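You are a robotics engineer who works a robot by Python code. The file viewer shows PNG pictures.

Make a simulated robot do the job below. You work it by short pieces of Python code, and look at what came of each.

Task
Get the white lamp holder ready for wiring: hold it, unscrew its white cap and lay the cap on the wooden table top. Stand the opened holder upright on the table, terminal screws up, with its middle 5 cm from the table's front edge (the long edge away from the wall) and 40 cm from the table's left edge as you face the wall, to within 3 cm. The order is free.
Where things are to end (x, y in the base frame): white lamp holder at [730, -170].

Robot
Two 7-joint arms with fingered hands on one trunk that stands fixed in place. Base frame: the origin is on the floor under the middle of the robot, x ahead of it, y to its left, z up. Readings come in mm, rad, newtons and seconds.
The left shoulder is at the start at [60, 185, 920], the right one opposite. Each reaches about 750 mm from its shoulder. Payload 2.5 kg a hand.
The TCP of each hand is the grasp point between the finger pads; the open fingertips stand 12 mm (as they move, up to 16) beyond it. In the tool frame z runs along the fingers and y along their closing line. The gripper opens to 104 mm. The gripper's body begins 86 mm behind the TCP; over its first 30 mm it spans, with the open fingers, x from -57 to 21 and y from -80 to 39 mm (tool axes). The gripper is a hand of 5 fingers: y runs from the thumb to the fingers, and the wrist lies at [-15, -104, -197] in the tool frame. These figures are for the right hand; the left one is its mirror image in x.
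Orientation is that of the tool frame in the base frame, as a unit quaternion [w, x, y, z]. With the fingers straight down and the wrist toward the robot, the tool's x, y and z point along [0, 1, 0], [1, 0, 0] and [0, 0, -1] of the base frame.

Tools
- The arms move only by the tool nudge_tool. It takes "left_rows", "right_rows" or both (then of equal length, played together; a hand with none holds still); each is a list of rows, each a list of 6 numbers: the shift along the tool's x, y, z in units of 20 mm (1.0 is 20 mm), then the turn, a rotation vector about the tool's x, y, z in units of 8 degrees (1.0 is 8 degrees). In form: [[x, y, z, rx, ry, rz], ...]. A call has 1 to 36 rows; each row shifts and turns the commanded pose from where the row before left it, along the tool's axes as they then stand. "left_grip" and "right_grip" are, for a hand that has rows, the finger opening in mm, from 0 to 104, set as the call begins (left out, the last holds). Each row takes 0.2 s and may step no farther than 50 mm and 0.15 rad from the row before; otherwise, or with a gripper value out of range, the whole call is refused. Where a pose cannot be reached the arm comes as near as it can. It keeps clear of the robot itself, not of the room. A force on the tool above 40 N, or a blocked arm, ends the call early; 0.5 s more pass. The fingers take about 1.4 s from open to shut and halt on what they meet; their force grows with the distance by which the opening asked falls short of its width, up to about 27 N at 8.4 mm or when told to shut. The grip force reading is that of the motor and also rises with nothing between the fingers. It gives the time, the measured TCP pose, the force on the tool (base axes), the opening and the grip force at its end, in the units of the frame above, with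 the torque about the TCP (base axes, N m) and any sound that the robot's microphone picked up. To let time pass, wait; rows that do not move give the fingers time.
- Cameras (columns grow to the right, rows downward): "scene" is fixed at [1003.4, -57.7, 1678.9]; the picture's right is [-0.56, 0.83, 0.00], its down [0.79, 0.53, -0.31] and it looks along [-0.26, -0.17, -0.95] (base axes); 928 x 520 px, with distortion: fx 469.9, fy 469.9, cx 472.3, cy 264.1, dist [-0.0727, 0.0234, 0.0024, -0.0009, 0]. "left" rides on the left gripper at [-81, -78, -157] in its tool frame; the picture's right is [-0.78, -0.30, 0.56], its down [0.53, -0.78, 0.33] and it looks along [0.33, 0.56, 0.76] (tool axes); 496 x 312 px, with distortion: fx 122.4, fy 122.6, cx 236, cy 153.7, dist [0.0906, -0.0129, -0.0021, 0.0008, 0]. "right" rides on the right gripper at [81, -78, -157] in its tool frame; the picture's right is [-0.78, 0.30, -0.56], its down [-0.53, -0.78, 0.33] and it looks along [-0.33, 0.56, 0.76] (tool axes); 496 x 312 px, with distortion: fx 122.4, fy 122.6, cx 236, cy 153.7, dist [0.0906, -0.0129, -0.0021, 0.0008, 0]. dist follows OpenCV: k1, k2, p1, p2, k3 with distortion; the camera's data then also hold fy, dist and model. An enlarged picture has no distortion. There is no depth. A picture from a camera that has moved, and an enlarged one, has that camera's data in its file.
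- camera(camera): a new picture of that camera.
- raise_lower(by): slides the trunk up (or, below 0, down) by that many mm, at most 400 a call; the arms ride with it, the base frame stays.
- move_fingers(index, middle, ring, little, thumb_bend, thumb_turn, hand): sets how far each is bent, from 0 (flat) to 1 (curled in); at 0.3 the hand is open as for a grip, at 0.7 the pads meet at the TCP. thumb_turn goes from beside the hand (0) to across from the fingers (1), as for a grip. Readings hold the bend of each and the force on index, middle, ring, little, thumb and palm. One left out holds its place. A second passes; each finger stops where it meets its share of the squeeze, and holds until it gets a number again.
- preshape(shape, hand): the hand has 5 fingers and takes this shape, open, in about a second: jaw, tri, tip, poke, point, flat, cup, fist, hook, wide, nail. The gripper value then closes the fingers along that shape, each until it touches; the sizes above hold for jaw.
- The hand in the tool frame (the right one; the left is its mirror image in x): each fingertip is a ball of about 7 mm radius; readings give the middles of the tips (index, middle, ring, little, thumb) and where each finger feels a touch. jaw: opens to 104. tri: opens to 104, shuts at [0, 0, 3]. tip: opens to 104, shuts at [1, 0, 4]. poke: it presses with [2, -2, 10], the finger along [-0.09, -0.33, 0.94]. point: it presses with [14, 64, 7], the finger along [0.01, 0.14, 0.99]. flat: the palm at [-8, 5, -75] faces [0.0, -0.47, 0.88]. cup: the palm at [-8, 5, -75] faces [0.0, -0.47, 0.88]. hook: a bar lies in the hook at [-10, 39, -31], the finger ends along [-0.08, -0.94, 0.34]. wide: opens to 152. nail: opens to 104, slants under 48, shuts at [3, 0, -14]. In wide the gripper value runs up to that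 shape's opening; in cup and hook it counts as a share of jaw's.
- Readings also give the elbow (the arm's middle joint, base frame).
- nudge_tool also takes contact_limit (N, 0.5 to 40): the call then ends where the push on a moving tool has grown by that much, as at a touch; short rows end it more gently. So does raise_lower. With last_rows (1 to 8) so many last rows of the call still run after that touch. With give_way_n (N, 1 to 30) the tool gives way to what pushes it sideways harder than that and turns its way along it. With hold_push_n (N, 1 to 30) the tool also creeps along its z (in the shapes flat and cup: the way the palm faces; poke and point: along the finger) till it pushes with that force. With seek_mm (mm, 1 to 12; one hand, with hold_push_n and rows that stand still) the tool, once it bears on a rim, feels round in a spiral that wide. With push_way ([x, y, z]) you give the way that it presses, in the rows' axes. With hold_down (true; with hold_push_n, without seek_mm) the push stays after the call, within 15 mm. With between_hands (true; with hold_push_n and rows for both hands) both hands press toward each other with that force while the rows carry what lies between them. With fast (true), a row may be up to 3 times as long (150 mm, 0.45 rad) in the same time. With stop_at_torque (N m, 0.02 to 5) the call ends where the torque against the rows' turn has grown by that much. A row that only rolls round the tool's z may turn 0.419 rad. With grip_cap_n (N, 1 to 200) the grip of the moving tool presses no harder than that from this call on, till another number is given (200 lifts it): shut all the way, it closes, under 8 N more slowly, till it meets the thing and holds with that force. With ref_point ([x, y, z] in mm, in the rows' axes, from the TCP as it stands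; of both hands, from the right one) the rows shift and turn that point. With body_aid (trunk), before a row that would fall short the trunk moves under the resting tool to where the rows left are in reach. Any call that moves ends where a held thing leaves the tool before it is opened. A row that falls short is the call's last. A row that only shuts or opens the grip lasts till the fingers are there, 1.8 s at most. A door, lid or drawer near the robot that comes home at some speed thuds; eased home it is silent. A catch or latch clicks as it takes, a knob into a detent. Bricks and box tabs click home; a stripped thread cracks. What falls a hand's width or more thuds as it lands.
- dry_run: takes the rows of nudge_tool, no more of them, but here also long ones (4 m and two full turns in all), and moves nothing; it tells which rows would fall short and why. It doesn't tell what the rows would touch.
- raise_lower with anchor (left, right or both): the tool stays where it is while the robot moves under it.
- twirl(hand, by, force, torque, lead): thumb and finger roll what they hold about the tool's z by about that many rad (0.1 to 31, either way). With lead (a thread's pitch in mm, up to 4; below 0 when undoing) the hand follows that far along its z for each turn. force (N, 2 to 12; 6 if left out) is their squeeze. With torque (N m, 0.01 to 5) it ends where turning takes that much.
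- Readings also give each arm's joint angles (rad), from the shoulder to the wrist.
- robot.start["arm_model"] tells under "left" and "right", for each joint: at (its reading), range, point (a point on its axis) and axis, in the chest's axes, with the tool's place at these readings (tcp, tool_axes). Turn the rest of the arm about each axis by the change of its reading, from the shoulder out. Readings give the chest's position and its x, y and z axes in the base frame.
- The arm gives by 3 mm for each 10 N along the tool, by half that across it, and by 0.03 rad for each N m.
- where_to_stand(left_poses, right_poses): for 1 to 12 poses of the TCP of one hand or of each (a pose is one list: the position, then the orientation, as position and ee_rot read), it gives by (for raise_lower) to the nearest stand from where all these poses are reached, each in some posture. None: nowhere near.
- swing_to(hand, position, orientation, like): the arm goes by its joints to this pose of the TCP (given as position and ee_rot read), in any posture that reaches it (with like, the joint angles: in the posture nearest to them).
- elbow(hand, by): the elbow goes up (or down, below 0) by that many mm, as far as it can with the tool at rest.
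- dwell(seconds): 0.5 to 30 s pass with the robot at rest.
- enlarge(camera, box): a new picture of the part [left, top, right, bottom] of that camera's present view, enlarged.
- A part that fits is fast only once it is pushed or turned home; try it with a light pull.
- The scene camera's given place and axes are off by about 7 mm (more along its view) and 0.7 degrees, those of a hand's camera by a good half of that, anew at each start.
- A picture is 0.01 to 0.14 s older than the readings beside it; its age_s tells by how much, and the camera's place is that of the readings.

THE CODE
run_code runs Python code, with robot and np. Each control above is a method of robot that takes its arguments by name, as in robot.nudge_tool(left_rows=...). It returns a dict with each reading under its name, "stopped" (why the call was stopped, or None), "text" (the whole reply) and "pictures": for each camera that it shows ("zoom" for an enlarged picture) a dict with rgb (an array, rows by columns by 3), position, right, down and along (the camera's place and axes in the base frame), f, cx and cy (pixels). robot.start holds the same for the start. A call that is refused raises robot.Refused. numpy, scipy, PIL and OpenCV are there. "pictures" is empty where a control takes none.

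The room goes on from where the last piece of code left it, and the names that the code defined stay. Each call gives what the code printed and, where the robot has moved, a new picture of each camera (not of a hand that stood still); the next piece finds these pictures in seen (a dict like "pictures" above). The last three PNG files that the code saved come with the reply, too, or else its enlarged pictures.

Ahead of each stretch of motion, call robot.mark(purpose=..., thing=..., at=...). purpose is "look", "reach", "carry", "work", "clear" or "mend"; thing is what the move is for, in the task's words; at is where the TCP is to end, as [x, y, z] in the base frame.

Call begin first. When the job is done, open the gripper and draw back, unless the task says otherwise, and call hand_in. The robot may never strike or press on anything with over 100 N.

Request:
begin()

```text
The code runs in /workdir/runs/start0.
clock: 0.0
left_position: [546.6, -19.4, 962.1]
left_ee_rot: [-0.001, 0.707, 0.708, 0.001]
left_contact_force: [-1.6, -0.7, 0.1]
left_wrist_torque: [0.03, -0.01, 0.0]
left_opening: 103.5
left_gripper_force: 0.2
left_shape: jaw
left_bend: [0.3, 0.3, 0.3, 0.3, 0.3, 0.97]
left_finger forces: [0.0, 0.0, 0.0, 0.0, 0.1, 0.1]
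left_fingertips: [[-5.8, 58.2, 2.6], [11.5, 60.0, 3.8], [28.1, 60.4, -0.2], [42.9, 57.2, -18.9], [-0.3, -59.0, 1.9]]
left_joint angles: [1.768, -0.112, -0.71, 0.935, 0.62, -1.895, 0.67]
left_elbow: [319.7, 142.1, 985.8]
right_position: [345.2, -401.7, 836.9]
right_ee_rot: [0.0, 0.706, 0.708, -0.001]
right_contact_force: [0.0, -0.2, 0.0]
right_wrist_torque: [-0.01, -0.03, 0.01]
right_opening: 103.7
right_gripper_force: 0.0
right_shape: jaw
right_bend: [0.3, 0.3, 0.3, 0.3, 0.3, 0.97]
right_finger forces: [0.0, 0.0, 0.1, 0.0, 0.1, 0.1]
right_fingertips: [[6.3, 57.8, 2.6], [-10.9, 58.7, 4.0], [-27.0, 59.7, 0.1], [-42.3, 56.1, -19.0], [0.3, -58.4, 1.9]]
right_joint angles: [-0.246, 1.286, 0.979, 2.026, 1.438, -1.707, 0.215]
right_elbow: [55.9, -448.5, 860.2]
trunk travel left (down, up): [-475.0, 375.0]
chest position: [2.9, -2.6, 919.7]
chest axes: [[1.0, 0.0002, -0.0033], [-0.0002, 1.0, 0.0023], [0.0033, -0.0023, 1.0]]
at 0 s; pictures: scene, right, left
```

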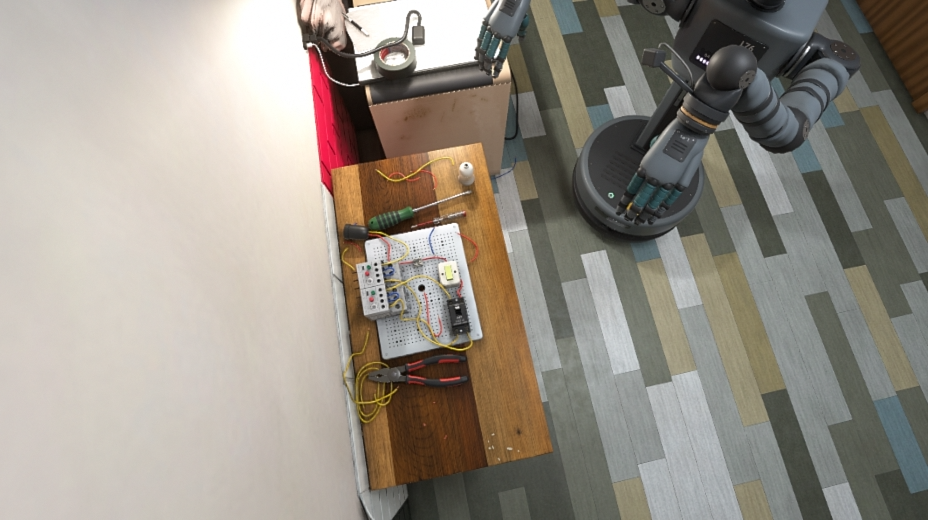

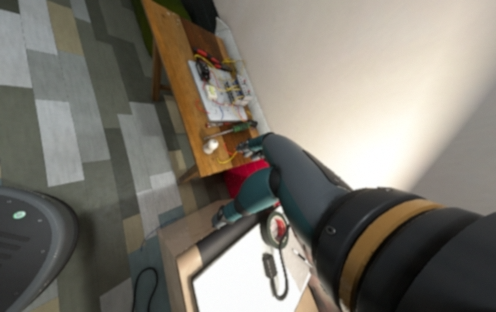

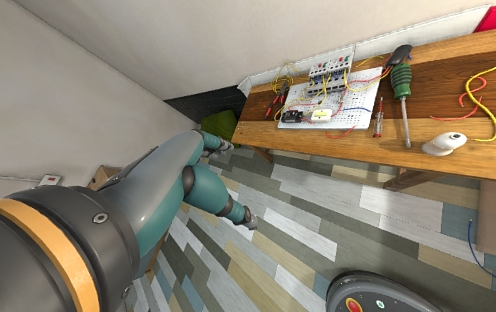

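```python
from PIL import Image
import cv2
print(robot.start.keys())
print(robot.start['arm_model'])
for k,v in robot.start['pictures'].items():
    print(k,{a:b for a,b in v.items() if a!='rgb'})
z1=robot.enlarge(camera='scene',box=[426,140,506,210])
z2=robot.enlarge(camera='scene',box=[310,120,570,500])
z3=robot.enlarge(camera='left',box=[405,110,485,175])
for z in (z1,z2,z3):
    print({a:b for a,b in z['pictures']['zoom'].items() if a!='rgb'}, z['pictures']['zoom']['rgb'].shape)
```

```text
dict_keys(['stopped', 'text', 'clock', 'left_position', 'left_ee_rot', 'left_contact_force', 'left_wrist_torque', 'left_opening', 'left_gripper_force', 'left_shape', 'left_bend', 'left_finger forces', 'left_fingertips', 'left_joint angles', 'left_elbow', 'right_position', 'right_ee_rot', 'right_contact_force', 'right_wrist_torque', 'right_opening', 'right_gripper_force', 'right_shape', 'right_bend', 'right_finger forces', 'right_fingertips', 'right_joint angles', 'right_elbow', 'trunk travel left (down, up)', 'chest position', 'chest axes', 'pictures', 'arm_model'])
{'left': {'at': [1.76802, -0.1117, -0.70983, 0.93585, 0.61889, -1.8949, 0.67003], 'range': [[-1.15192, 2.96706], [-0.40143, 2.56563], [-2.56563, 2.56563], [0.03491, 2.51327], [-2.86234, 2.86234], [-2.00713, 2.00713], [-3.00197, 3.00197]], 'point': [[57.0, 126.9, -0.1], [57.0, 187.1, -0.3], [135.8, 178.1, 15.8], [315.5, 144.2, 67.8], [366.3, 102.3, 119.9], [435.4, 0.7, 242.3], [468.8, 0.6, 198.5]], 'axis': [[0.0, -1.0, 0.0023], [-0.1991, 0.0023, 0.98], [-0.9739, 0.111, -0.1982], [0.0469, -0.7553, -0.6537], [-0.3986, 0.5859, -0.7056], [-0.4931, -0.7856, -0.3737], [-0.606, 0.002, 0.7955]], 'slides': [False, False, False, False, False, False, False], 'tcp': [540.9, -14.8, 45.6], 'tool_axes': [[-0.0011, 1.0, -0.0034], [1.0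, 0.0011, 0.0053], [0.0053, -0.0034, -1.0]]}, 'right': {'at': [-0.24609, 1.28683, 0.9793, 2.02668, 1.43867, -1.70676, 0.21485], 'range': [[-1.15192, 2.96706], [-0.40143, 2.56563], [-2.56563, 2.56563], [0.03491, 2.51327], [-2.86234, 2.86234], [-2.00713, 2.00713], [-3.00197, 3.00197]], 'point': [[57.0, -122.7, 0.4], [57.0, -182.9, 0.6], [51.5, -260.7, -21.3], [53.4, -446.8, -59.5], [114.8, -448.5, -2.1], [234.0, -411.2, 118.1], [267.3, -411.4, 74.4]], 'axis': [[0.0, -1.0, 0.0023], [-0.9707, 0.0006, 0.2404], [-0.0674, -0.9606, -0.2698], [-0.6771, -0.1546, 0.7195], [0.6876, 0.2154, 0.6934], [0.1707, -0.9762, 0.1339], [0.606, -0.0031, -0.7954]], 'slides': [False, False, False, False, False, False, False], 'tcp': [339.5, -397.0, -78.6], 'tool_axes': [[-0.0012, 1.0, -0.0048], [1.0, 0.0012, 0.0053], [0.0053, -0.0048, -1.0]]}}
scene {'position': array([1003.4,  -57.7, 1678.9]), 'right': array([-0.5595,  0.8288,  0.    ]), 'down': array([ 0.7878,  0.5318, -0.3106]), 'along': array([-0.2575, -0.1738, -0.9505]), 'f': 469.9, 'cx': 472.3, 'cy': 264.1, 'fy': 469.9, 'dist': array([-0.0727,  0.0234,  0.0024, -0.0009,  0.    ]), 'model': 'radial', 'age_s': 0.125}
right {'position': array([ 267. , -320.3,  995.2]), 'right': array([ 0.2977, -0.7752,  0.5572]), 'down': array([-0.7771, -0.5358, -0.3302]), 'along': array([ 0.5545, -0.3348, -0.7619]), 'f': 122.4, 'cx': 236.0, 'cy': 153.7, 'fy': 122.6, 'dist': array([ 0.0906, -0.0129, -0.0021,  0.0008,  0.    ]), 'model': 'radial', 'age_s': 0.04}
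left {'position': array([ 469.9, -100.5, 1119.2]), 'right': array([-0.2952, -0.7761, -0.5572]), 'down': array([-0.7785,  0.5335, -0.3307]), 'along': array([ 0.5539,  0.3362, -0.7617]), 'f': 122.4, 'cx': 236.0, 'cy': 153.7, 'fy': 122.6, 'dist': array([ 0.0906, -0.0129, -0.0021,  0.0008,  0.    ]), 'model': 'radial', 'age_s': 0.026}
{'position': array([1003.4,  -57.7, 1678.9]), 'right': array([-0.5595,  0.8288,  0.    ]), 'down': array([ 0.7878,  0.5318, -0.3106]), 'along': array([-0.2575, -0.1738, -0.9505]), 'f': 3435.7, 'cx': 510.1, 'cy': 914.3, 'age_s': 0.125} (518, 928, 3)
{'position': array([1003.4,  -57.7, 1678.9]), 'right': array([-0.5595,  0.8288,  0.    ]), 'down': array([ 0.7878,  0.5318, -0.3106]), 'along': array([-0.2575, -0.1738, -0.9505]), 'f': 628.8, 'cx': 508.1, 'cy': 196.2, 'age_s': 0.125} (518, 928, 3)
{'position': array([ 469.9, -100.5, 1119.2]), 'right': array([-0.2952, -0.7761, -0.5572]), 'down': array([-0.7785,  0.5335, -0.3307]), 'along': array([ 0.5539,  0.3362, -0.7617]), 'f': 655.5, 'cx': -731.4, 'cy': 207.0, 'age_s': 0.026} (312, 496, 3)
at 0 s; pictures: 002_zoom.png, 003_zoom.png, 004_zoom.png
```

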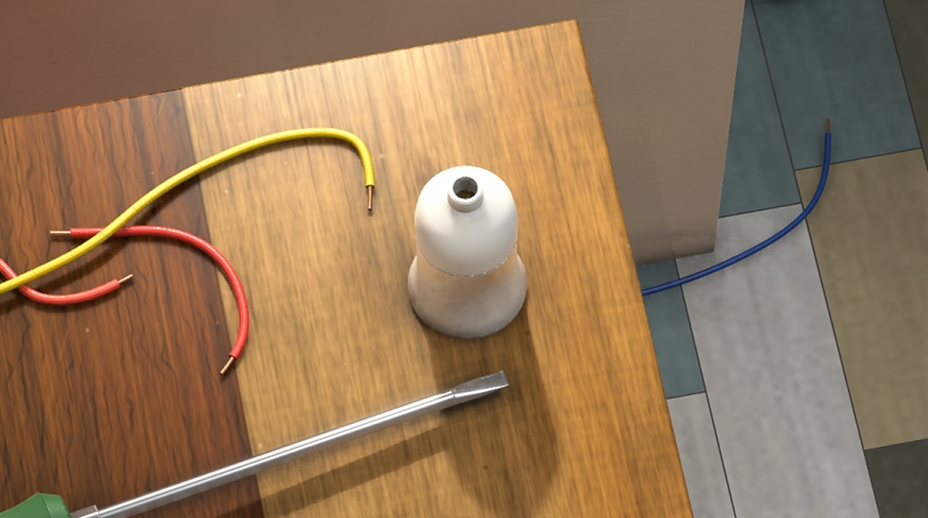

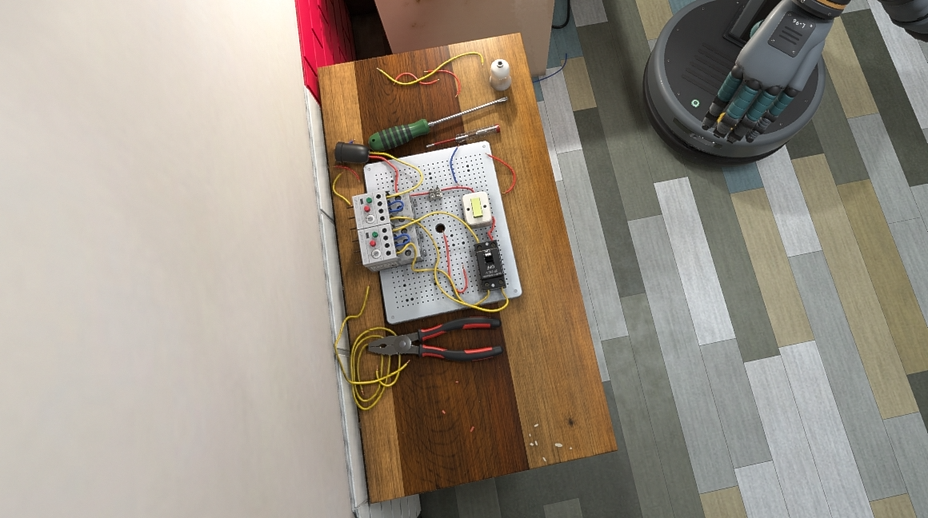

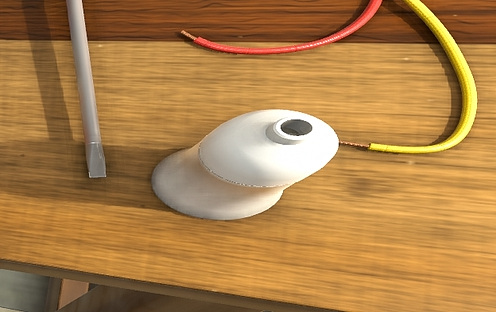

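```python
from scipy.spatial.transform import Rotation as Rot
def ray(p,u,v):
    f=p['f']; fy=p.get('fy',f)
    if 'dist' in p and p['dist'] is not None:
        K=np.array([[f,0,p['cx']],[0,fy,p['cy']],[0,0,1.]])
        xy=cv2.undistortPointsIter(np.array([[[u,v]]],float),K,np.array(p['dist'],float),None,None,(3,100,1e-9))[0,0]
    else:
        xy=np.array([(u-p['cx'])/f,(v-p['cy'])/fy])
    d=np.array(p['along'])+xy[0]*np.array(p['right'])+xy[1]*np.array(p['down'])
    return np.array(p['position'],float),d/np.linalg.norm(d)
def onz(p,u,v,z):
    o,d=ray(p,u,v); return o+d*(z-o[2])/d[2]
def tri(*rs):
    A=np.zeros((3,3));b=np.zeros(3)
    for o,d in rs:
        M=np.eye(3)-np.outer(d,d);A+=M;b+=M@o
    x=np.linalg.solve(A,b)
    return x,[np.linalg.norm(np.cross(x-o,d)) for o,d in rs]
def proj(p,X):
    X=np.atleast_2d(X)-np.array(p['position'])
    c=np.stack([X@np.array(p['right']),X@np.array(p['down']),X@np.array(p['along'])],1)
    x=c[:,0]/c[:,2];y=c[:,1]/c[:,2]
    if 'dist' in p and p['dist'] is not None:
        k1,k2,p1,p2,k3=p['dist'];r2=x*x+y*y;q=1+k1*r2+k2*r2**2+k3*r2**3
        x,y=x*q+2*p1*x*y+p2*(r2+2*x*x),y*q+p1*(r2+2*y*y)+2*p2*x*y
    return np.stack([x*p['f']+p['cx'],y*p.get('fy',p['f'])+p['cy']],1)
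np.set_printoptions(precision=2,suppress=True,linewidth=160)
Z1,Z2,Z3=[z['pictures']['zoom'] for z in (z1,z2,z3)]
print('hole',tri(ray(Z1,464.5,187),ray(Z3,295,127)))
print('yellow tip',tri(ray(Z1,370,211),ray(Z3,339,143)))
print('red tip',tri(ray(Z1,223,374),ray(Z3,181,32)))
print('sd tip',tri(ray(Z1,506,379),ray(Z3,97,177)))
z4=robot.enlarge(camera='right',box=[180,120,250,180]);Z4=z4['pictures']['zoom']
z5=robot.enlarge(camera='left',box=[225,30,496,200]);Z5=z5['pictures']['zoom']
z6=robot.enlarge(camera='scene',box=[290,0,560,190]);Z6=z6['pictures']['zoom']
```

```text
hole (array([ 522.11, -394.59,  643.63]), [np.float64(11.410218327325353), np.float64(11.410218327325484)])
yellow tip (array([ 515.54, -441.63,  571.34]), [np.float64(11.56008978726437), np.float64(11.560089787264308)])
red tip (array([ 599.15, -446.56,  574.2 ]), [np.float64(11.487067720181194), np.float64(11.487067720181216)])
sd tip (array([ 547.36, -359.36,  583.63]), [np.float64(11.22242906767279), np.float64(11.222429067672765)])
at 0 s; pictures: 005_zoom.png, 006_zoom.png, 007_zoom.png
```

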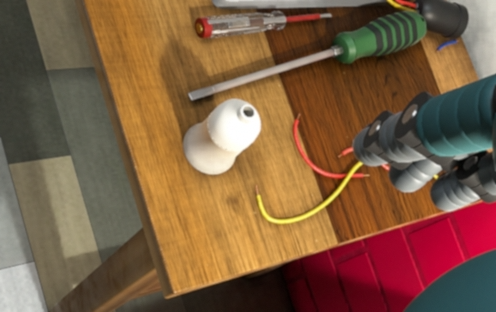

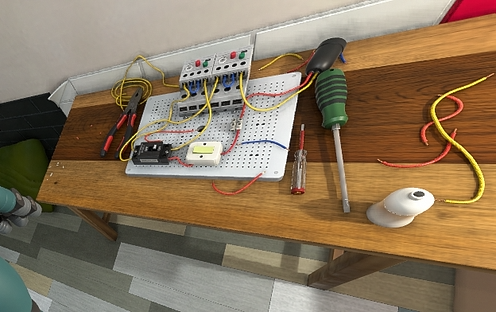

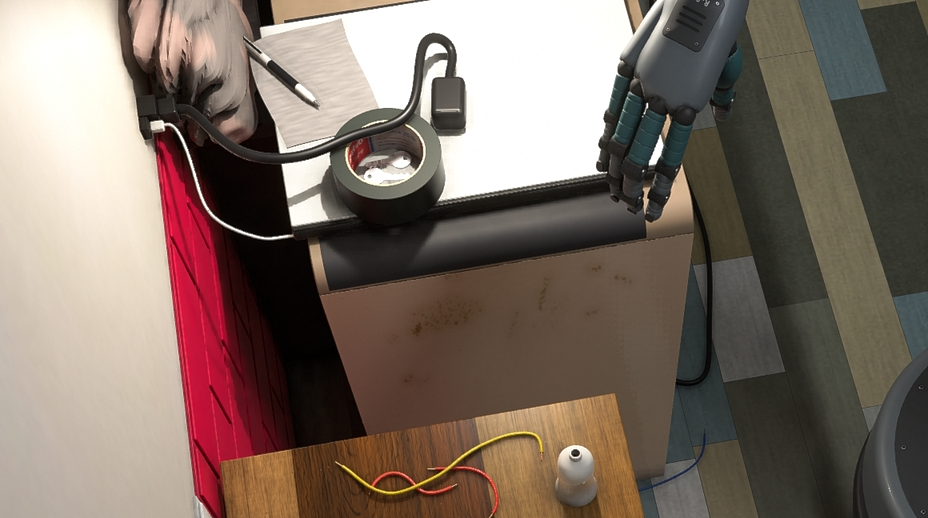

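```python
z7=robot.enlarge(camera='scene',box=[600,160,690,235]);Z7=z7['pictures']['zoom']
z8=robot.enlarge(camera='scene',box=[460,10,550,85]);Z8=z8['pictures']['zoom']
z9=robot.enlarge(camera='scene',box=[350,400,570,500]);Z9=z9['pictures']['zoom']
def tool2base(r,hand):
    q=r[hand+'_ee_rot'];R=Rot.from_quat([q[1],q[2],q[3],q[0]]).as_matrix()
    return np.array(r[hand+'_position'],float),R
for hand,Z in (('left',Z7),('right',Z8)):
    p,R=tool2base(robot.start,hand)
    tips=np.array(robot.start[hand+'_fingertips'])@R.T+p
    print(hand,tips,proj(Z,tips))
```

```text
left [[604.81 -25.11 959.48]
 [606.58  -7.8  958.33]
 [606.96   8.78 962.38]
 [603.74  23.53 981.12]
 [487.6  -19.78 960.2 ]] [[296.17 419.5 ]
 [353.35 463.02]
 [418.15 492.93]
 [506.4  484.98]
 [533.35  80.21]]
right [[ 402.98 -395.24  834.21]
 [ 403.92 -412.44  832.83]
 [ 404.98 -428.53  836.75]
 [ 401.45 -443.81  855.88]
 [ 286.8  -401.57  835.08]] [[413.53 525.37]
 [368.45 506.1 ]
 [326.72 477.78]
 [295.3  408.56]
 [583.67 280.6 ]]
at 0 s; pictures: 008_zoom.png, 009_zoom.png, 010_zoom.png
```

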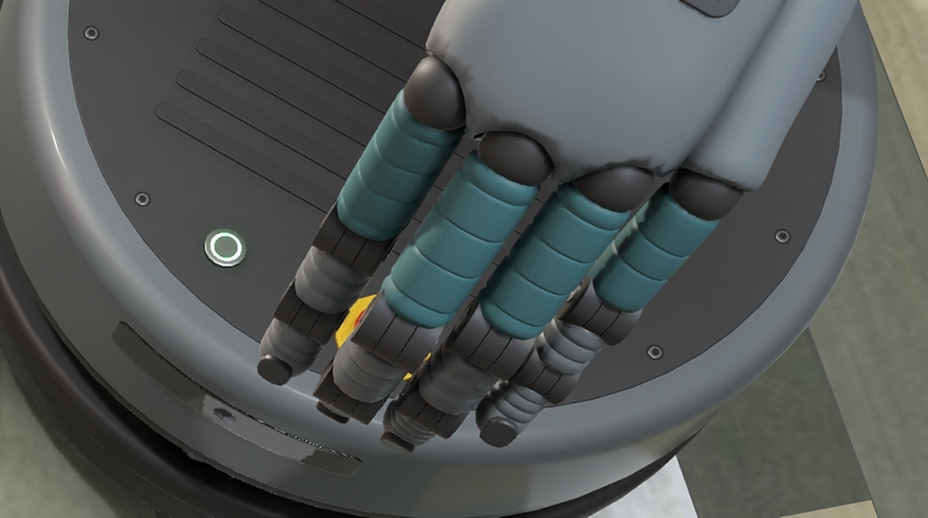

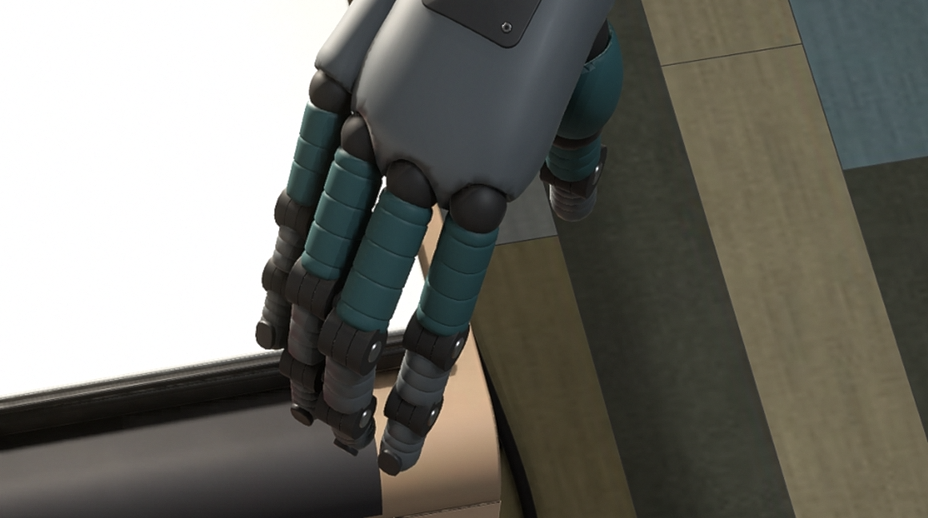

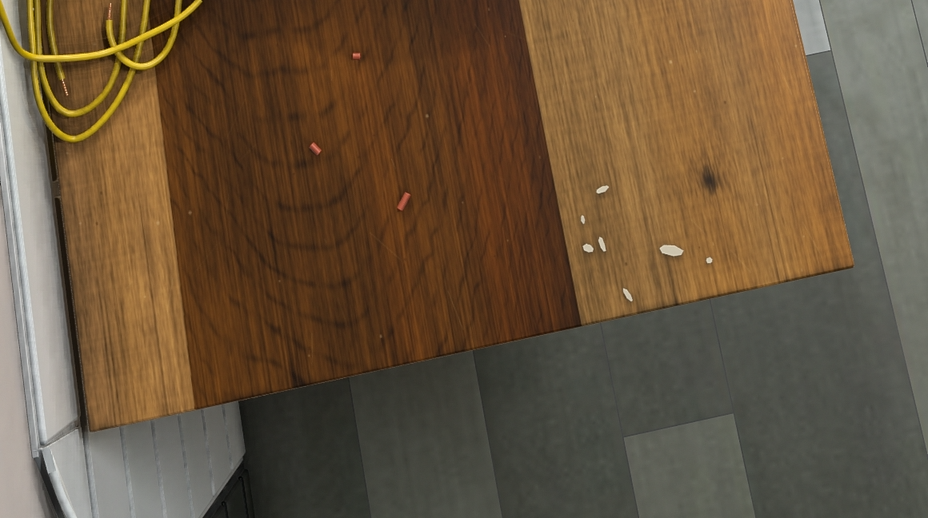

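```python
z10=robot.enlarge(camera='left',box=[228,90,318,150]);Z10=z10['pictures']['zoom']
z11=robot.enlarge(camera='scene',box=[400,190,500,350]);Z11=z11['pictures']['zoom']
z12=robot.enlarge(camera='right',box=[135,0,250,125]);Z12=z12['pictures']['zoom']
print(Z7['f'],Z8['f'])
```

```text
3154.9 3064.5
at 0 s; pictures: 011_zoom.png, 012_zoom.png, 013_zoom.png
```

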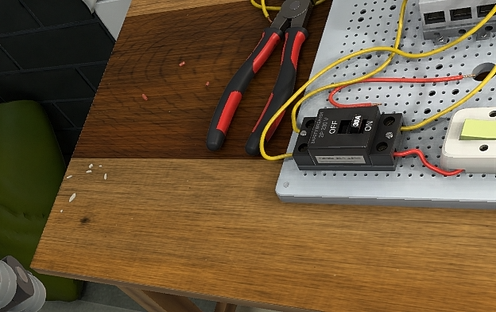

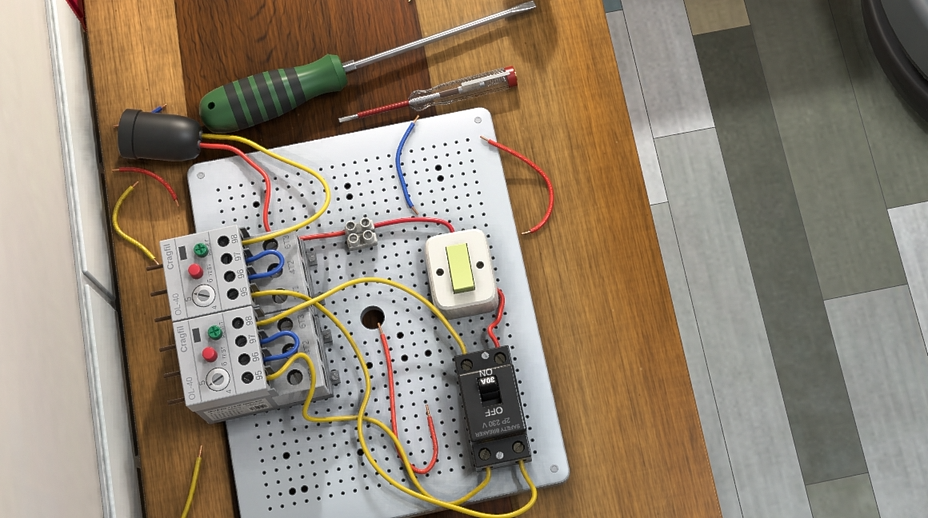

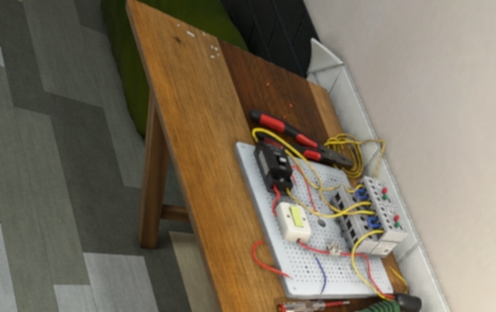

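```python
from scipy.optimize import least_squares
def corr(p,par):
    # par: 6 numbers, in camera axes: shift(mm), rot(rad)
    A=np.stack([p['right'],p['down'],p['along']],1)
    U,_,Vt=np.linalg.svd(A);A=U@Vt
    q=dict(p);q['position']=np.array(p['position'])+A@par[:3]
    B=A@Rot.from_rotvec(par[3:]).as_matrix()
    q['right'],q['down'],q['along']=B[:,0],B[:,1],B[:,2];return q
obs={ # name: [(cam,pic,u,v)]
'hole':[('s',Z1,464.5,187),('l',Z3,295,127),('r',Z4,248,112)],
'ytip':[('s',Z1,370,211),('l',Z3,339,143),('r',Z4,257,184)],
'rtip':[('s',Z1,223,374),('l',Z3,181,32),('r',Z4,299,114)],
'sd':[('s',Z1,506,379),('l',Z3,97,177),('r',Z4,190,96)],
'cFR':[('s',Z1,577,19),('r',Z4,167,295)],
'cFL':[('s',Z9,853,266),('l',Z10,31,267),('r',Z12,128,-1)],
'knot':[('s',Z9,710,179),('l',Z10,86,221),('r',Z12,178,40)],
'chip':[('s',Z9,671,250),('l',Z10,72,198),('r',Z12,190,34)],
'red1':[('s',Z9,404,201),('l',Z10,144,97),('r',Z12,267,85)],
'red2':[('s',Z9,315,148),('l',Z10,181,64),('r',Z12,291,105)],
'screw':[('s',Z11,554,468),('l',Z10,286,185)],
}
known=[]
for hand,Z,pts in (('left',Z7,{0:(281,358),3:(501,420)}),('right',Z8,{0:(398,452),3:(274,325),4:(572,200)})):
    p,R=tool2base(robot.start,hand)
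    tips=np.array(robot.start[hand+'_fingertips'])@R.T+p
    for i,uv in pts.items(): known.append(('s',Z,tips[i],uv))
names=list(obs)
ontable=['cFR','cFL','knot','chip']
def unpack(x): return {'s':x[0:6],'l':x[6:12],'r':x[12:18]},x[18],x[19:].reshape(-1,3)
def res(x):
    c,zt,P=unpack(x);r=[]
    for k,s in (('s',1),('l',.55),('r',.55)):
        r+=list(c[k][:3]/(np.array([5,5,9])*s))+list(c[k][3:]/(np.radians(.6)*s))
    for n,X in zip(names,P):
        for cam,pic,u,v in obs[n]:
            r+=list((proj(corr(pic,c[cam]),X)[0]-[u,v])/1.5)
        if n in ontable: r.append((X[2]-zt)/.5)
    for cam,pic,X,uv in known:
        r+=list((proj(corr(pic,c[cam]),X)[0]-uv)/8)
    return np.array(r)
x0=np.r_[np.zeros(18),580,np.concatenate([tri(*[ray(p,u,v) for _,p,u,v in obs[n]])[0] for n in names])]
s=least_squares(res,x0,x_scale='jac');CAL,ZT,P=unpack(s.x)
print(s.cost,{k:np.r_[v[:3],np.degrees(v[3:])] for k,v in CAL.items()},ZT)
for n,X in zip(names,P):print(n,X)
print(res(s.x))
cov=np.linalg.inv(s.jac.T@s.jac);print(np.sqrt(np.diag(cov))[18:22])
```

```text
13.876625280100416 {'s': array([-0.56,  2.53,  6.67, -0.94,  0.38,  0.11]), 'l': array([ 2.61, -0.21,  4.71, -0.01,  0.06, -0.02]), 'r': array([ 2.23, -0.49, -0.52,  0.23, -0.03, -0.18])} 556.6764048571737
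hole [ 527.91 -388.05  630.79]
ytip [ 522.2  -433.87  560.68]
rtip [ 605.45 -439.93  561.36]
sd [ 553.26 -353.93  567.15]
cFR [ 412.71 -415.59  556.62]
cFL [978.78 149.4  556.52]
knot [984.25  63.01 556.74]
chip [1026.2    65.05  556.82]
red1 [1085.    -67.78  559.57]
red2 [1089.52 -122.87  560.56]
screw [ 854.64 -134.5   572.68]
[-0.11  0.51  0.74 -1.57  0.64  0.19  0.95 -0.08  0.95 -0.03  0.18 -0.06  0.81 -0.18 -0.1   0.69 -0.09 -0.55 -0.03  0.66  0.64  0.4   0.1  -0.66 -0.34 -1.06
 -0.82 -0.66 -1.22  0.59 -0.22 -0.13  0.02  0.11 -0.47 -0.3  -0.29 -0.17 -0.05  0.04 -0.56 -0.21  1.02  0.41  2.01  0.49 -0.1  -0.48 -0.32 -0.27 -0.16 -0.49
 -1.37 -0.31 -0.12  0.05 -0.37  0.37 -0.03  0.64  0.13  0.24  0.38  0.69  0.45  0.38  0.82  0.28  0.1   0.07  0.23  0.12  0.48 -0.15  0.3   0.15  0.33 -0.4
  0.17  0.21  0.21  0.13  0.23 -0.18  0.5  -0.62 -0.55 -0.2  -0.45 -0.03  0.06  0.91 -0.69  0.32]
[4.77 1.82 1.99 3.7 ]
at 0 s; pictures: none, as the robot has not moved
```

```python
from PIL import ImageDraw
def C(p,cam): return corr(p,CAL[cam])
def fitcirc(pl,init,fixxy=None):
    def r(x):
        out=[]
        for pic,pts in pl:
            for u,v in pts:
                X=onz(pic,u,v,x[2]); c=x[:2] if fixxy is None else fixxy
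                out.append(np.hypot(*(X[:2]-c))-x[3])
        if fixxy is not None: out+=list(x[:2]-fixxy)
        return out
    s=least_squares(r,init);return s.x,np.round(s.fun,1)
a=robot.enlarge(camera='scene',box=[451,157,481,190])['pictures']['zoom']
b=robot.enlarge(camera='left',box=[418,126,472,160])['pictures']['zoom']
c=robot.enlarge(camera='right',box=[195,133,225,158])['pictures']['zoom']
ZA,ZB,ZC=a,b,c
```

```text
at 0 s; pictures: 014_zoom.png, 015_zoom.png, 016_zoom.png
```

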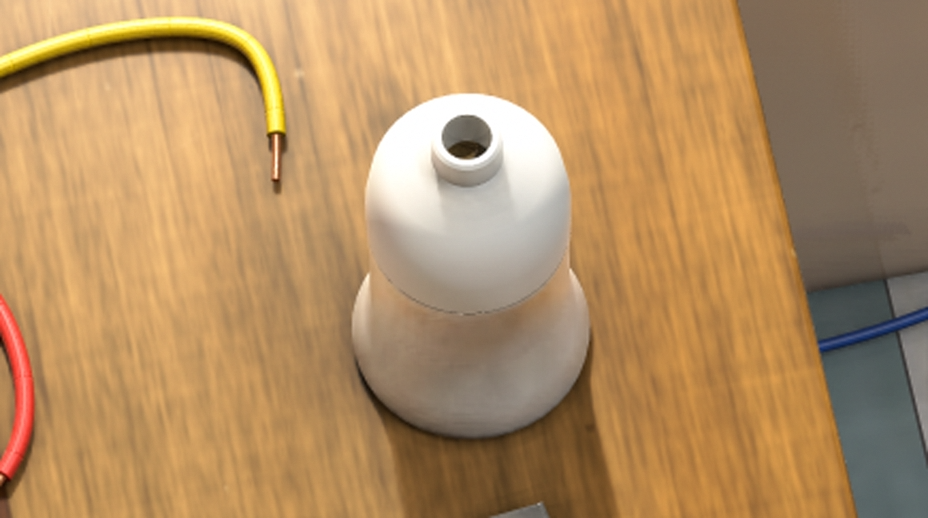

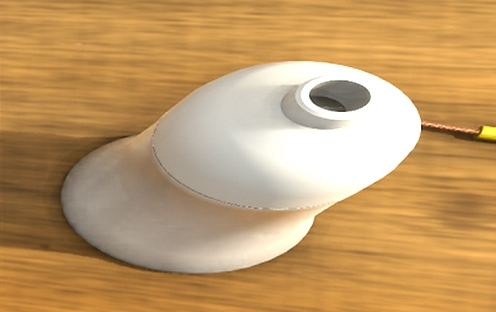

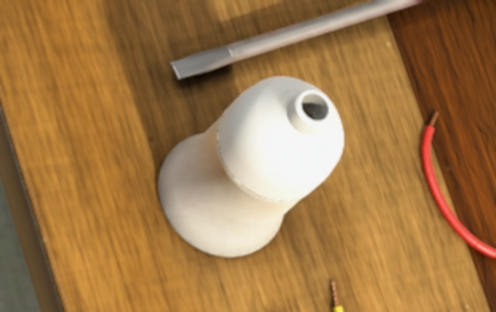

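```python
A_,B_,C_=C(ZA,'s'),C(ZB,'l'),C(ZC,'r')
print('foot',fitcirc([(A_,[(352,330),(366,382),(410,423),(470,437),(530,422),(577,378),(590,330)]),(B_,[(61,197),(80,237),(130,263),(190,272),(260,261),(304,235)]),(C_,[(158,185),(172,226),(225,256),(262,247)])],[528,-388,558,21]))
print('seam',fitcirc([(A_,[(378,271),(410,300),(467,314),(520,301),(556,270)]),(B_,[(152,145),(170,177),(215,201),(280,210)]),(C_,[(217,140),(228,172),(250,193),(280,203)])],[528,-388,595,18]))
print('hole',fitcirc([(A_,[(442,137),(467,114),(492,137),(467,160)]),(B_,[(309,95),(340,80),(371,97),(340,112)]),(C_,[(302,105),(314,92),(328,108),(316,121)])],[528,-388,630,4]))
def overlay(pic,c,prof,fn):
    im=Image.fromarray(pic['rgb']).copy();d=ImageDraw.Draw(im)
    t=np.linspace(0,2*np.pi,80)
    for z,r in prof:
        uv=proj(pic,np.stack([c[0]+r*np.cos(t),c[1]+r*np.sin(t),z+0*t],1));d.line([tuple(x) for x in uv],fill=(255,0,0),width=1)
    im.save(fn)
prof=[(558,21.5),(570,19.5),(580,17.5),(590,16.5),(599,17.5),(608,17.5),(616,16),(622,12),(626,6),(631,6)]
for pic,fn in ((A_,'a.png'),(B_,'b.png'),(C_,'c.png')): overlay(pic,(528,-388),prof,fn)
```

```text
foot (array([ 527.59, -387.88,  560.94,   21.31]), array([-0.2, -0.1, -0. , -0.1, -0.1,  0.2,  0.4,  0. ,  0.4,  0.1, -0.4, -0.7,  0. , -0.4,  0. ,  0.3,  0.5]))
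seam (array([ 527.61, -388.37,  601.14,   18.23]), array([-0.1, -0. , -0.1,  0. ,  0.2,  0.1,  0.2,  0.1, -0.3, -0.4, -0.1,  0.1,  0.2]))
hole (array([ 527.81, -388.06,  630.99,    4.32]), array([-0.4, -0. ,  0.2,  0.1,  0.1, -0. , -0.2, -0.2, -0.4,  0.1,  0.1,  0.5]))
at 0 s; pictures: a.png, b.png, c.png
```

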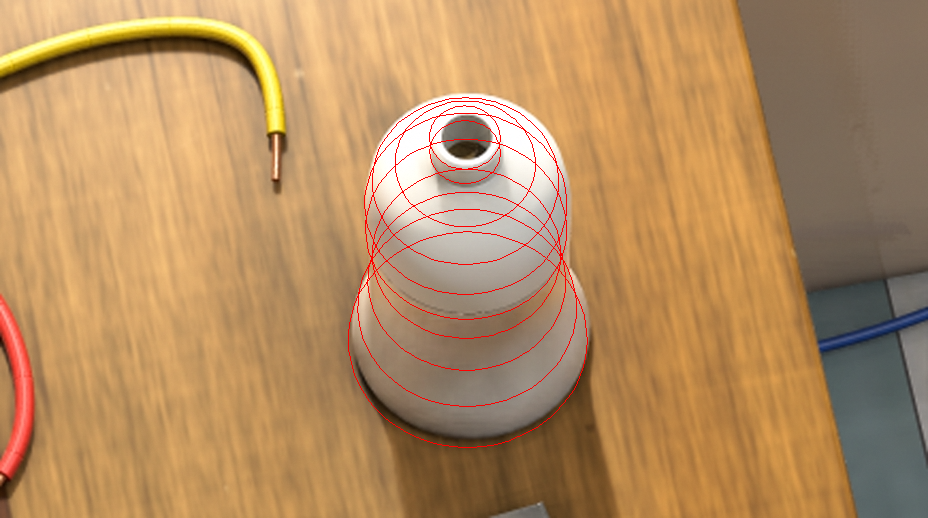

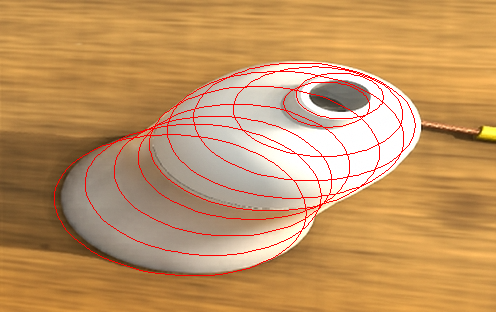

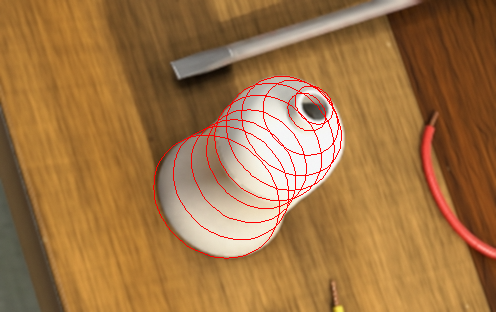

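```python
AM=robot.start['arm_model']
def fk(hand,q,chest=np.array([2.9,-2.6,919.7]),full=False):
    m=AM[hand];R=np.eye(3);t=np.zeros(3);pts=[]
    for i in range(7):
        p=np.array(m['point'][i]);a=np.array(m['axis'][i]);a=a/np.linalg.norm(a)
        pts.append(R@p+t)
        Ri=Rot.from_rotvec(a*(q[i]-m['at'][i])).as_matrix()
        t=R@(p-Ri@p)+t;R=R@Ri
    T=np.array(m['tool_axes']).T
    CA=np.array(robot.start['chest axes']).T
    P=CA@(R@np.array(m['tcp'])+t)+chest;RR=CA@R@T
    if full: return P,RR,np.array(pts)@CA.T+chest
    return P,RR
for h in ('left','right'):
    P_,R_,pts=fk(h,robot.start[h+'_joint angles'],full=True);print(P_,robot.start[h+'_position']);print(R_)
    print(np.linalg.norm(pts[1]-pts[3]),np.linalg.norm(pts[5]-pts[3]),np.linalg.norm(pts[5]-P_))
# finger joints through the two mirrored hands
pl,Rl=tool2base(robot.start,'left');pr,Rr=tool2base(robot.start,'right')
M=np.diag([-1,1,1.])
def jt(l,r):
    o,d=ray(C(Z7,'s'),*l);o1=M@Rl.T@(o-pl);d1=M@Rl.T@d
    o,d=ray(C(Z8,'s'),*r);o2=Rr.T@(o-pr);d2=Rr.T@d
    return tri((o1,d1),(o2,d2))
for n,l,r in (('iM',(435,92),(478,207)),('iP',(352,243),(437,342)),('iD',(305,315),(412,413)),('iT',(281,358),(398,452)),('mM',(515,165),(407,183)),('mP',(400,328),(352,340)),('rM',(615,192),(357,135)),('rP',(492,345),(312,283)),('lM',(703,195),(328,90)),('lP',(603,310),(293,210)),('lT',(501,420),(274,325))):
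    print(n,jt(l,r))
zz=robot.enlarge(camera='right',box=[130,170,330,312]);Z13=zz['pictures']['zoom']
```

```text
[543.82 -17.56 963.23] [546.6, -19.4, 962.1]
[[-0.  1.  0.]
 [ 1.  0. -0.]
 [-0.  0. -1.]]
270.74201984498035 255.7724495767408 223.74579131162716
[ 342.19 -399.6   838.81] [345.2, -401.7, 836.9]
[[-0.  1.  0.]
 [ 1.  0. -0.]
 [-0.  0. -1.]]
270.6816845521261 255.78549441427253 223.65940286849477
iM (array([ 11.99,  28.91, -79.82]), [np.float64(0.8035865713061265), np.float64(0.8035865713061515)])
iP (array([  8.16,  41.45, -31.28]), [np.float64(1.7467840151534713), np.float64(1.7467840151534635)])
iD (array([ 7.5 , 52.08, -9.5 ]), [np.float64(1.2431144417665922), np.float64(1.2431144417666824)])
iT (array([ 6.38, 57.5 ,  4.33]), [np.float64(1.345219267789226), np.float64(1.3452192677892736)])
mM (array([-10.94,  34.15, -79.63]), [np.float64(1.5535932165767738), np.float64(1.553593216576806)])
mP (array([-11.36,  60.06, -38.51]), [np.float64(0.6691055388031124), np.float64(0.6691055388032536)])
rM (array([-32.08,  29.68, -82.37]), [np.float64(1.49301320486725), np.float64(1.4930132048673077)])
rP (array([-29.97,  56.24, -47.  ]), [np.float64(1.4846211554055955), np.float64(1.4846211554055684)])
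lM (array([-48.58,  20.17, -82.71]), [np.float64(1.1491879773885236), np.float64(1.1491879773885867)])
lP (array([-46.63,  40.26, -54.26]), [np.float64(0.18266865725473905), np.float64(0.18266865725470288)])
lT (array([-43.28,  56.79, -21.01]), [np.float64(1.317317175013787), np.float64(1.3173171750138684)])
at 0 s; pictures: 017_zoom.png
```

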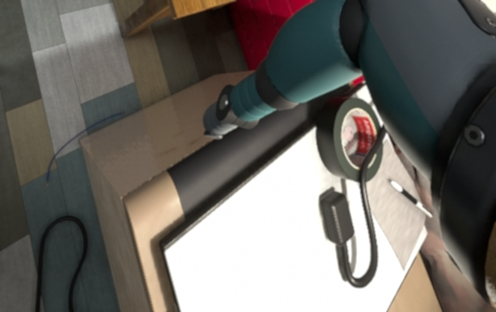

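```python
print('cab top corner',tri(ray(C(Z6,'s'),693,233),ray(C(Z13,'r'),122,198)))
print('cab floor corner',tri(ray(C(Z6,'s'),665,475),ray(C(Z13,'r'),78,142)))
print('charger',tri(ray(C(Z6,'s'),449,100),ray(C(Z13,'r'),338,212)))
robot.mark(purpose='reach',thing='white lamp holder',at=[528,-388,586])
r=robot.preshape(shape='tri',hand='right');print(r['text'])
r=robot.preshape(shape='tip',hand='left');print(r['text'])
z7b=robot.enlarge(camera='scene',box=[600,160,690,235])['pictures']['zoom']
z8b=robot.enlarge(camera='scene',box=[460,10,550,85])['pictures']['zoom']
```

```text
cab top corner (array([ 198.86, -457.29,  554.91]), [np.float64(1.2089707420311642), np.float64(1.2089707420312001)])
cab floor corner (array([ 191.51, -458.03,   -5.1 ]), [np.float64(2.811793790816301), np.float64(2.8117937908163952)])
charger (array([ 259.54, -728.27,  631.65]), [np.float64(2.3339169225707255), np.float64(2.3339169225707104)])
clock: 0.9
left_position: [546.8, -19.0, 961.8]
left_ee_rot: [-0.001, 0.707, 0.708, 0.001]
left_contact_force: [0.3, -0.3, 0.4]
left_wrist_torque: [0.03, 0.01, 0.0]
left_opening: 103.5
left_gripper_force: 0.0
left_shape: jaw
left_bend: [0.3, 0.3, 0.3, 0.3, 0.3, 0.97]
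left_finger forces: [0.0, 0.0, 0.0, 0.0, 0.0, 0.1]
left_fingertips: [[-5.8, 58.2, 2.6], [11.5, 60.0, 3.8], [28.1, 60.4, -0.2], [42.9, 57.2, -18.9], [-0.3, -59.0, 1.9]]
left_joint angles: [1.768, -0.112, -0.71, 0.934, 0.62, -1.895, 0.668]
left_elbow: [319.7, 142.1, 985.8]
right_position: [345.6, -401.9, 837.3]
right_ee_rot: [0.0, 0.707, 0.708, -0.001]
right_contact_force: [0.2, -0.8, 0.5]
right_wrist_torque: [0.0, 0.01, 0.01]
right_opening: 102.1
right_gripper_force: 0.1
right_shape: tri
right_bend: [0.31, 0.3, 0.93, 0.92, 0.3, 0.97]
right_finger forces: [0.1, 0.1, 0.0, 0.0, 0.0, 0.0]
right_fingertips: [[8.8, 58.1, 2.6], [-8.7, 58.7, 4.3], [-25.2, -7.6, -51.6], [-36.4, -8.1, -55.9], [0.3, -58.4, 1.9]]
right_joint angles: [-0.246, 1.29, 0.977, 2.023, 1.44, -1.705, 0.215]
right_elbow: [56.6, -451.7, 856.9]
trunk travel left (down, up): [-475.0, 375.0]
chest position: [2.9, -2.6, 919.7]
chest axes: [[1.0, 0.0, -0.0033], [0.0001, 1.0, 0.0023], [0.0033, -0.0023, 1.0]]
clock: 1.8
left_position: [546.8, -19.0, 961.9]
left_ee_rot: [-0.001, 0.707, 0.708, 0.001]
left_contact_force: [-0.5, -0.4, -0.3]
left_wrist_torque: [0.03, -0.01, -0.01]
left_opening: 102.8
left_gripper_force: 0.1
left_shape: tip
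left_bend: [0.31, 0.9, 0.93, 0.92, 0.3, 0.97]
left_finger forces: [0.0, 0.0, 0.0, 0.0, 0.0, 0.0]
left_fingertips: [[-0.8, 58.1, 3.2], [8.3, -2.8, -43.4], [25.2, -7.5, -51.9], [37.6, -8.2, -55.0], [-0.3, -59.0, 1.9]]
left_joint angles: [1.768, -0.112, -0.71, 0.935, 0.62, -1.895, 0.668]
left_elbow: [319.7, 142.1, 985.8]
right_position: [345.6, -401.9, 837.2]
right_ee_rot: [0.0, 0.706, 0.708, -0.001]
right_contact_force: [-0.1, 0.7, -0.2]
right_wrist_torque: [0.01, -0.01, 0.02]
right_opening: 102.1
right_gripper_force: 0.1
right_shape: tri
right_bend: [0.31, 0.3, 0.95, 0.96, 0.3, 0.97]
right_finger forces: [0.1, 0.0, 0.0, 0.0, 0.0, 0.1]
right_fingertips: [[8.8, 58.1, 2.6], [-8.7, 58.7, 4.3], [-24.8, -8.8, -55.3], [-36.3, -7.5, -61.5], [-0.2, -60.2, 1.4]]
right_joint angles: [-0.246, 1.29, 0.977, 2.023, 1.44, -1.705, 0.215]
right_elbow: [56.6, -451.7, 856.9]
trunk travel left (down, up): [-475.0, 375.0]
chest position: [2.9, -2.6, 919.7]
chest axes: [[1.0, 0.0, -0.0033], [0.0, 1.0, 0.0023], [0.0033, -0.0023, 1.0]]
at 2 s; pictures: scene, 020_zoom.png, 021_zoom.png
```

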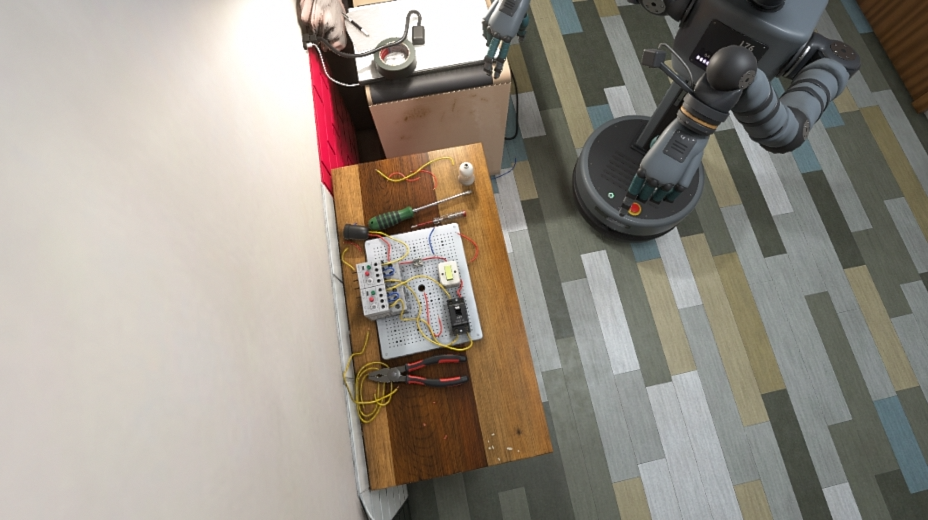

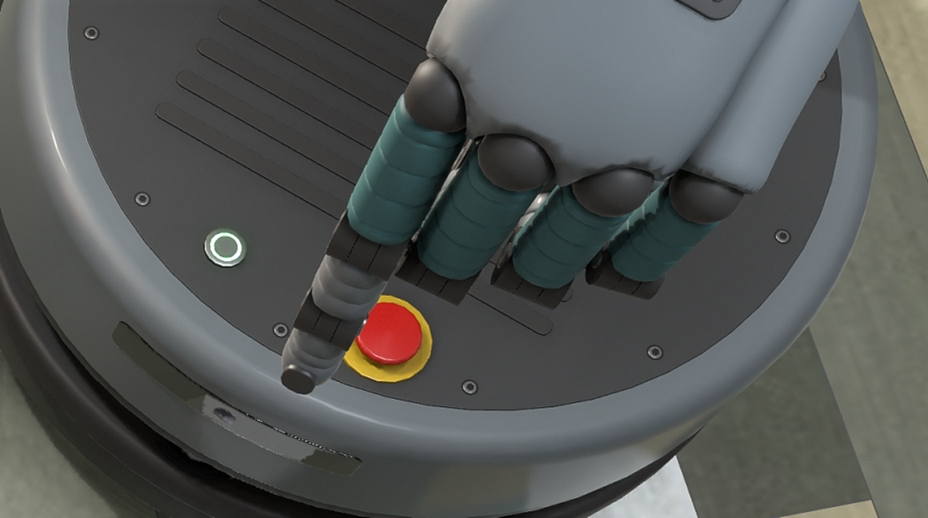

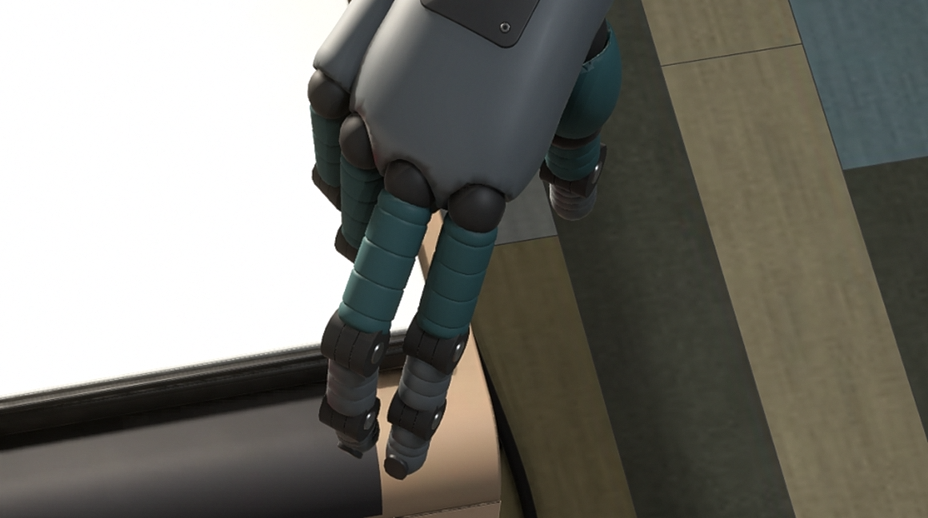

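```python
def Rside(az,th):
    az,th=np.radians([az,th])
    z=np.array([np.cos(th)*np.cos(az),np.cos(th)*np.sin(az),-np.sin(th)]);x=np.array([np.sin(th)*np.cos(az),np.sin(th)*np.sin(az),np.cos(th)])
    return np.stack([x,np.cross(z,x),z],1)
def Rdown(psi):
    psi=np.radians(psi);y=np.array([np.cos(psi),np.sin(psi),0]);z=np.array([0,0,-1.]);return np.stack([np.cross(y,z),y,z],1)
def quat(R):
    q=Rot.from_matrix(R).as_quat();return [q[3],q[0],q[1],q[2]]
def chain(pts,rs,n=5):
    o=[]
    for a,b,ra,rb in zip(pts[:-1],pts[1:],rs[:-1],rs[1:]):
        for t in np.linspace(0,1,n): o.append(np.r_[np.array(a)*(1-t)+np.array(b)*t,ra*(1-t)+rb*t])
    return o
def handmodel(shape,w,left=False):
    g={};h=w/2+7
    ix=8.8 if shape=='tri' else 1
    g['index']=chain([(12,29,-80),(ix+2,max(40,h+4),-33),(ix,h+6,-12),(ix,h,3)],[11,11,9,7])
    if shape=='tri': g['middle']=chain([(-11,34,-80),(-10,h+24,-36),(-9,h+14,-11),(-8.7,h,4)],[11,11,9,7])
    else: g['middle']=chain([(-11,34,-80),(-10,32,-33),(-9,5,-27),(-8,-3,-43)],[11,11,9,7])
    g['ring']=chain([(-32,30,-82),(-29,25,-38),(-27,-2,-36),(-25,-9,-55)],[11,11,9,7])
    g['little']=chain([(-48,20,-83),(-43,18,-48),(-39,-3,-45),(-36,-8,-61)],[10,11,9,7])
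    g['thumb']=chain([(0,-50,-115),(0,-h-26,-65),(0,-h-16,-25),(0,-h,2)],[22,16,12,7])
    g['palm']=sum([chain([(x,22,-90),(x*.6-6,-60,-160)],[17,25]) for x in (6,-15,-40)],[])
    g['wrist']=chain([(-15,-65,-160),(-15,-104,-197)],[40,45])
    g['cam']=chain([(20,-80,-165),(81,-78,-157)],[12,25])
    g={k:np.array(v) for k,v in g.items()}
    if left:
        for v in g.values(): v[:,0]*=-1
    return g
def clear(gA,pA,RA,gB,pB,RB):
    o=[]
    for ka,a in gA.items():
        for kb,b in gB.items():
            D=np.linalg.norm((a[:,:3]@RA.T+pA)[:,None]-(b[:,:3]@RB.T+pB)[None],axis=2)-a[:,3][:,None]-b[:,3][None]
            o.append((round(D.min()),ka,kb))
    return sorted(o)[:3]
gR=handmodel('tri',35)
for th in (30,35):
  for d in (-90,-60,-40,-20,0,20,40,60,80):
    RR=Rside(0,th);pR=np.array([-2,0,26.])
    print(th,d,clear(gR,pR,RR,handmodel('tip',46,True),np.array([0,0,55.]),Rdown(-180+d)))
def ik(hand,p,R,chestz=919.7,q0=None,w=0.02):
    rg=np.array(AM[hand]['range']);q0=np.array(robot.start[hand+'_joint angles']) if q0 is None else np.array(q0)
    def f(q):
        P_,R_=fk(hand,q,np.array([2.9+2.8,-2.6-2,chestz-1.5]))
        return np.r_[(P_-p),200*Rot.from_matrix(R_.T@R).as_rotvec(),w*10*(q-q0)]
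    s=least_squares(f,np.clip(q0,rg[:,0]+.05,rg[:,1]-.05),bounds=(rg[:,0]+.02,rg[:,1]-.02))
    return s.x,np.linalg.norm(s.fun[:6])
print(robot.where_to_stand(right_poses=[[526,-388,584]+quat(Rside(10,35))])['text'][:300])
print(robot.where_to_stand(right_poses=[[729,-170,584]+quat(Rside(30,35))])['text'][:300])
lp=robot.enlarge(camera='left',box=[130,90,290,250])['pictures']['zoom']
```

```text
30 -90 [(0, 'index', 'thumb'), (8, 'thumb', 'index'), (18, 'middle', 'thumb')]
30 -60 [(2, 'thumb', 'index'), (9, 'index', 'thumb'), (16, 'palm', 'little')]
30 -40 [(6, 'thumb', 'index'), (14, 'index', 'thumb'), (15, 'index', 'little')]
30 -20 [(12, 'index', 'ring'), (13, 'thumb', 'index'), (18, 'index', 'little')]
30 0 [(14, 'index', 'middle'), (14, 'index', 'ring'), (17, 'index', 'index')]
30 20 [(6, 'index', 'index'), (11, 'index', 'middle'), (14, 'palm', 'index')]
30 40 [(-1, 'index', 'index'), (14, 'index', 'middle'), (17, 'middle', 'index')]
30 60 [(-5, 'index', 'index'), (14, 'middle', 'index'), (17, 'thumb', 'thumb')]
30 80 [(-5, 'index', 'index'), (0, 'cam', 'cam'), (11, 'thumb', 'thumb')]
35 -90 [(-2, 'index', 'thumb'), (7, 'thumb', 'index'), (16, 'palm', 'little')]
35 -60 [(1, 'thumb', 'index'), (8, 'index', 'thumb'), (9, 'palm', 'little')]
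35 -40 [(5, 'thumb', 'index'), (8, 'index', 'little'), (9, 'palm', 'little')]
35 -20 [(7, 'index', 'ring'), (12, 'index', 'little'), (12, 'palm', 'ring')]
35 0 [(9, 'index', 'ring'), (10, 'index', 'middle'), (13, 'palm', 'index')]
35 20 [(4, 'index', 'index'), (7, 'index', 'middle'), (8, 'palm', 'index')]
35 40 [(-3, 'index', 'index'), (10, 'index', 'middle'), (12, 'palm', 'index')]
35 60 [(-6, 'index', 'index'), (12, 'middle', 'index'), (15, 'index', 'middle')]
35 80 [(-13, 'cam', 'cam'), (-6, 'index', 'index'), (10, 'thumb', 'thumb')]
by: 0.0
by: -200.0
at 2 s; pictures: scene, 025_zoom.png
```

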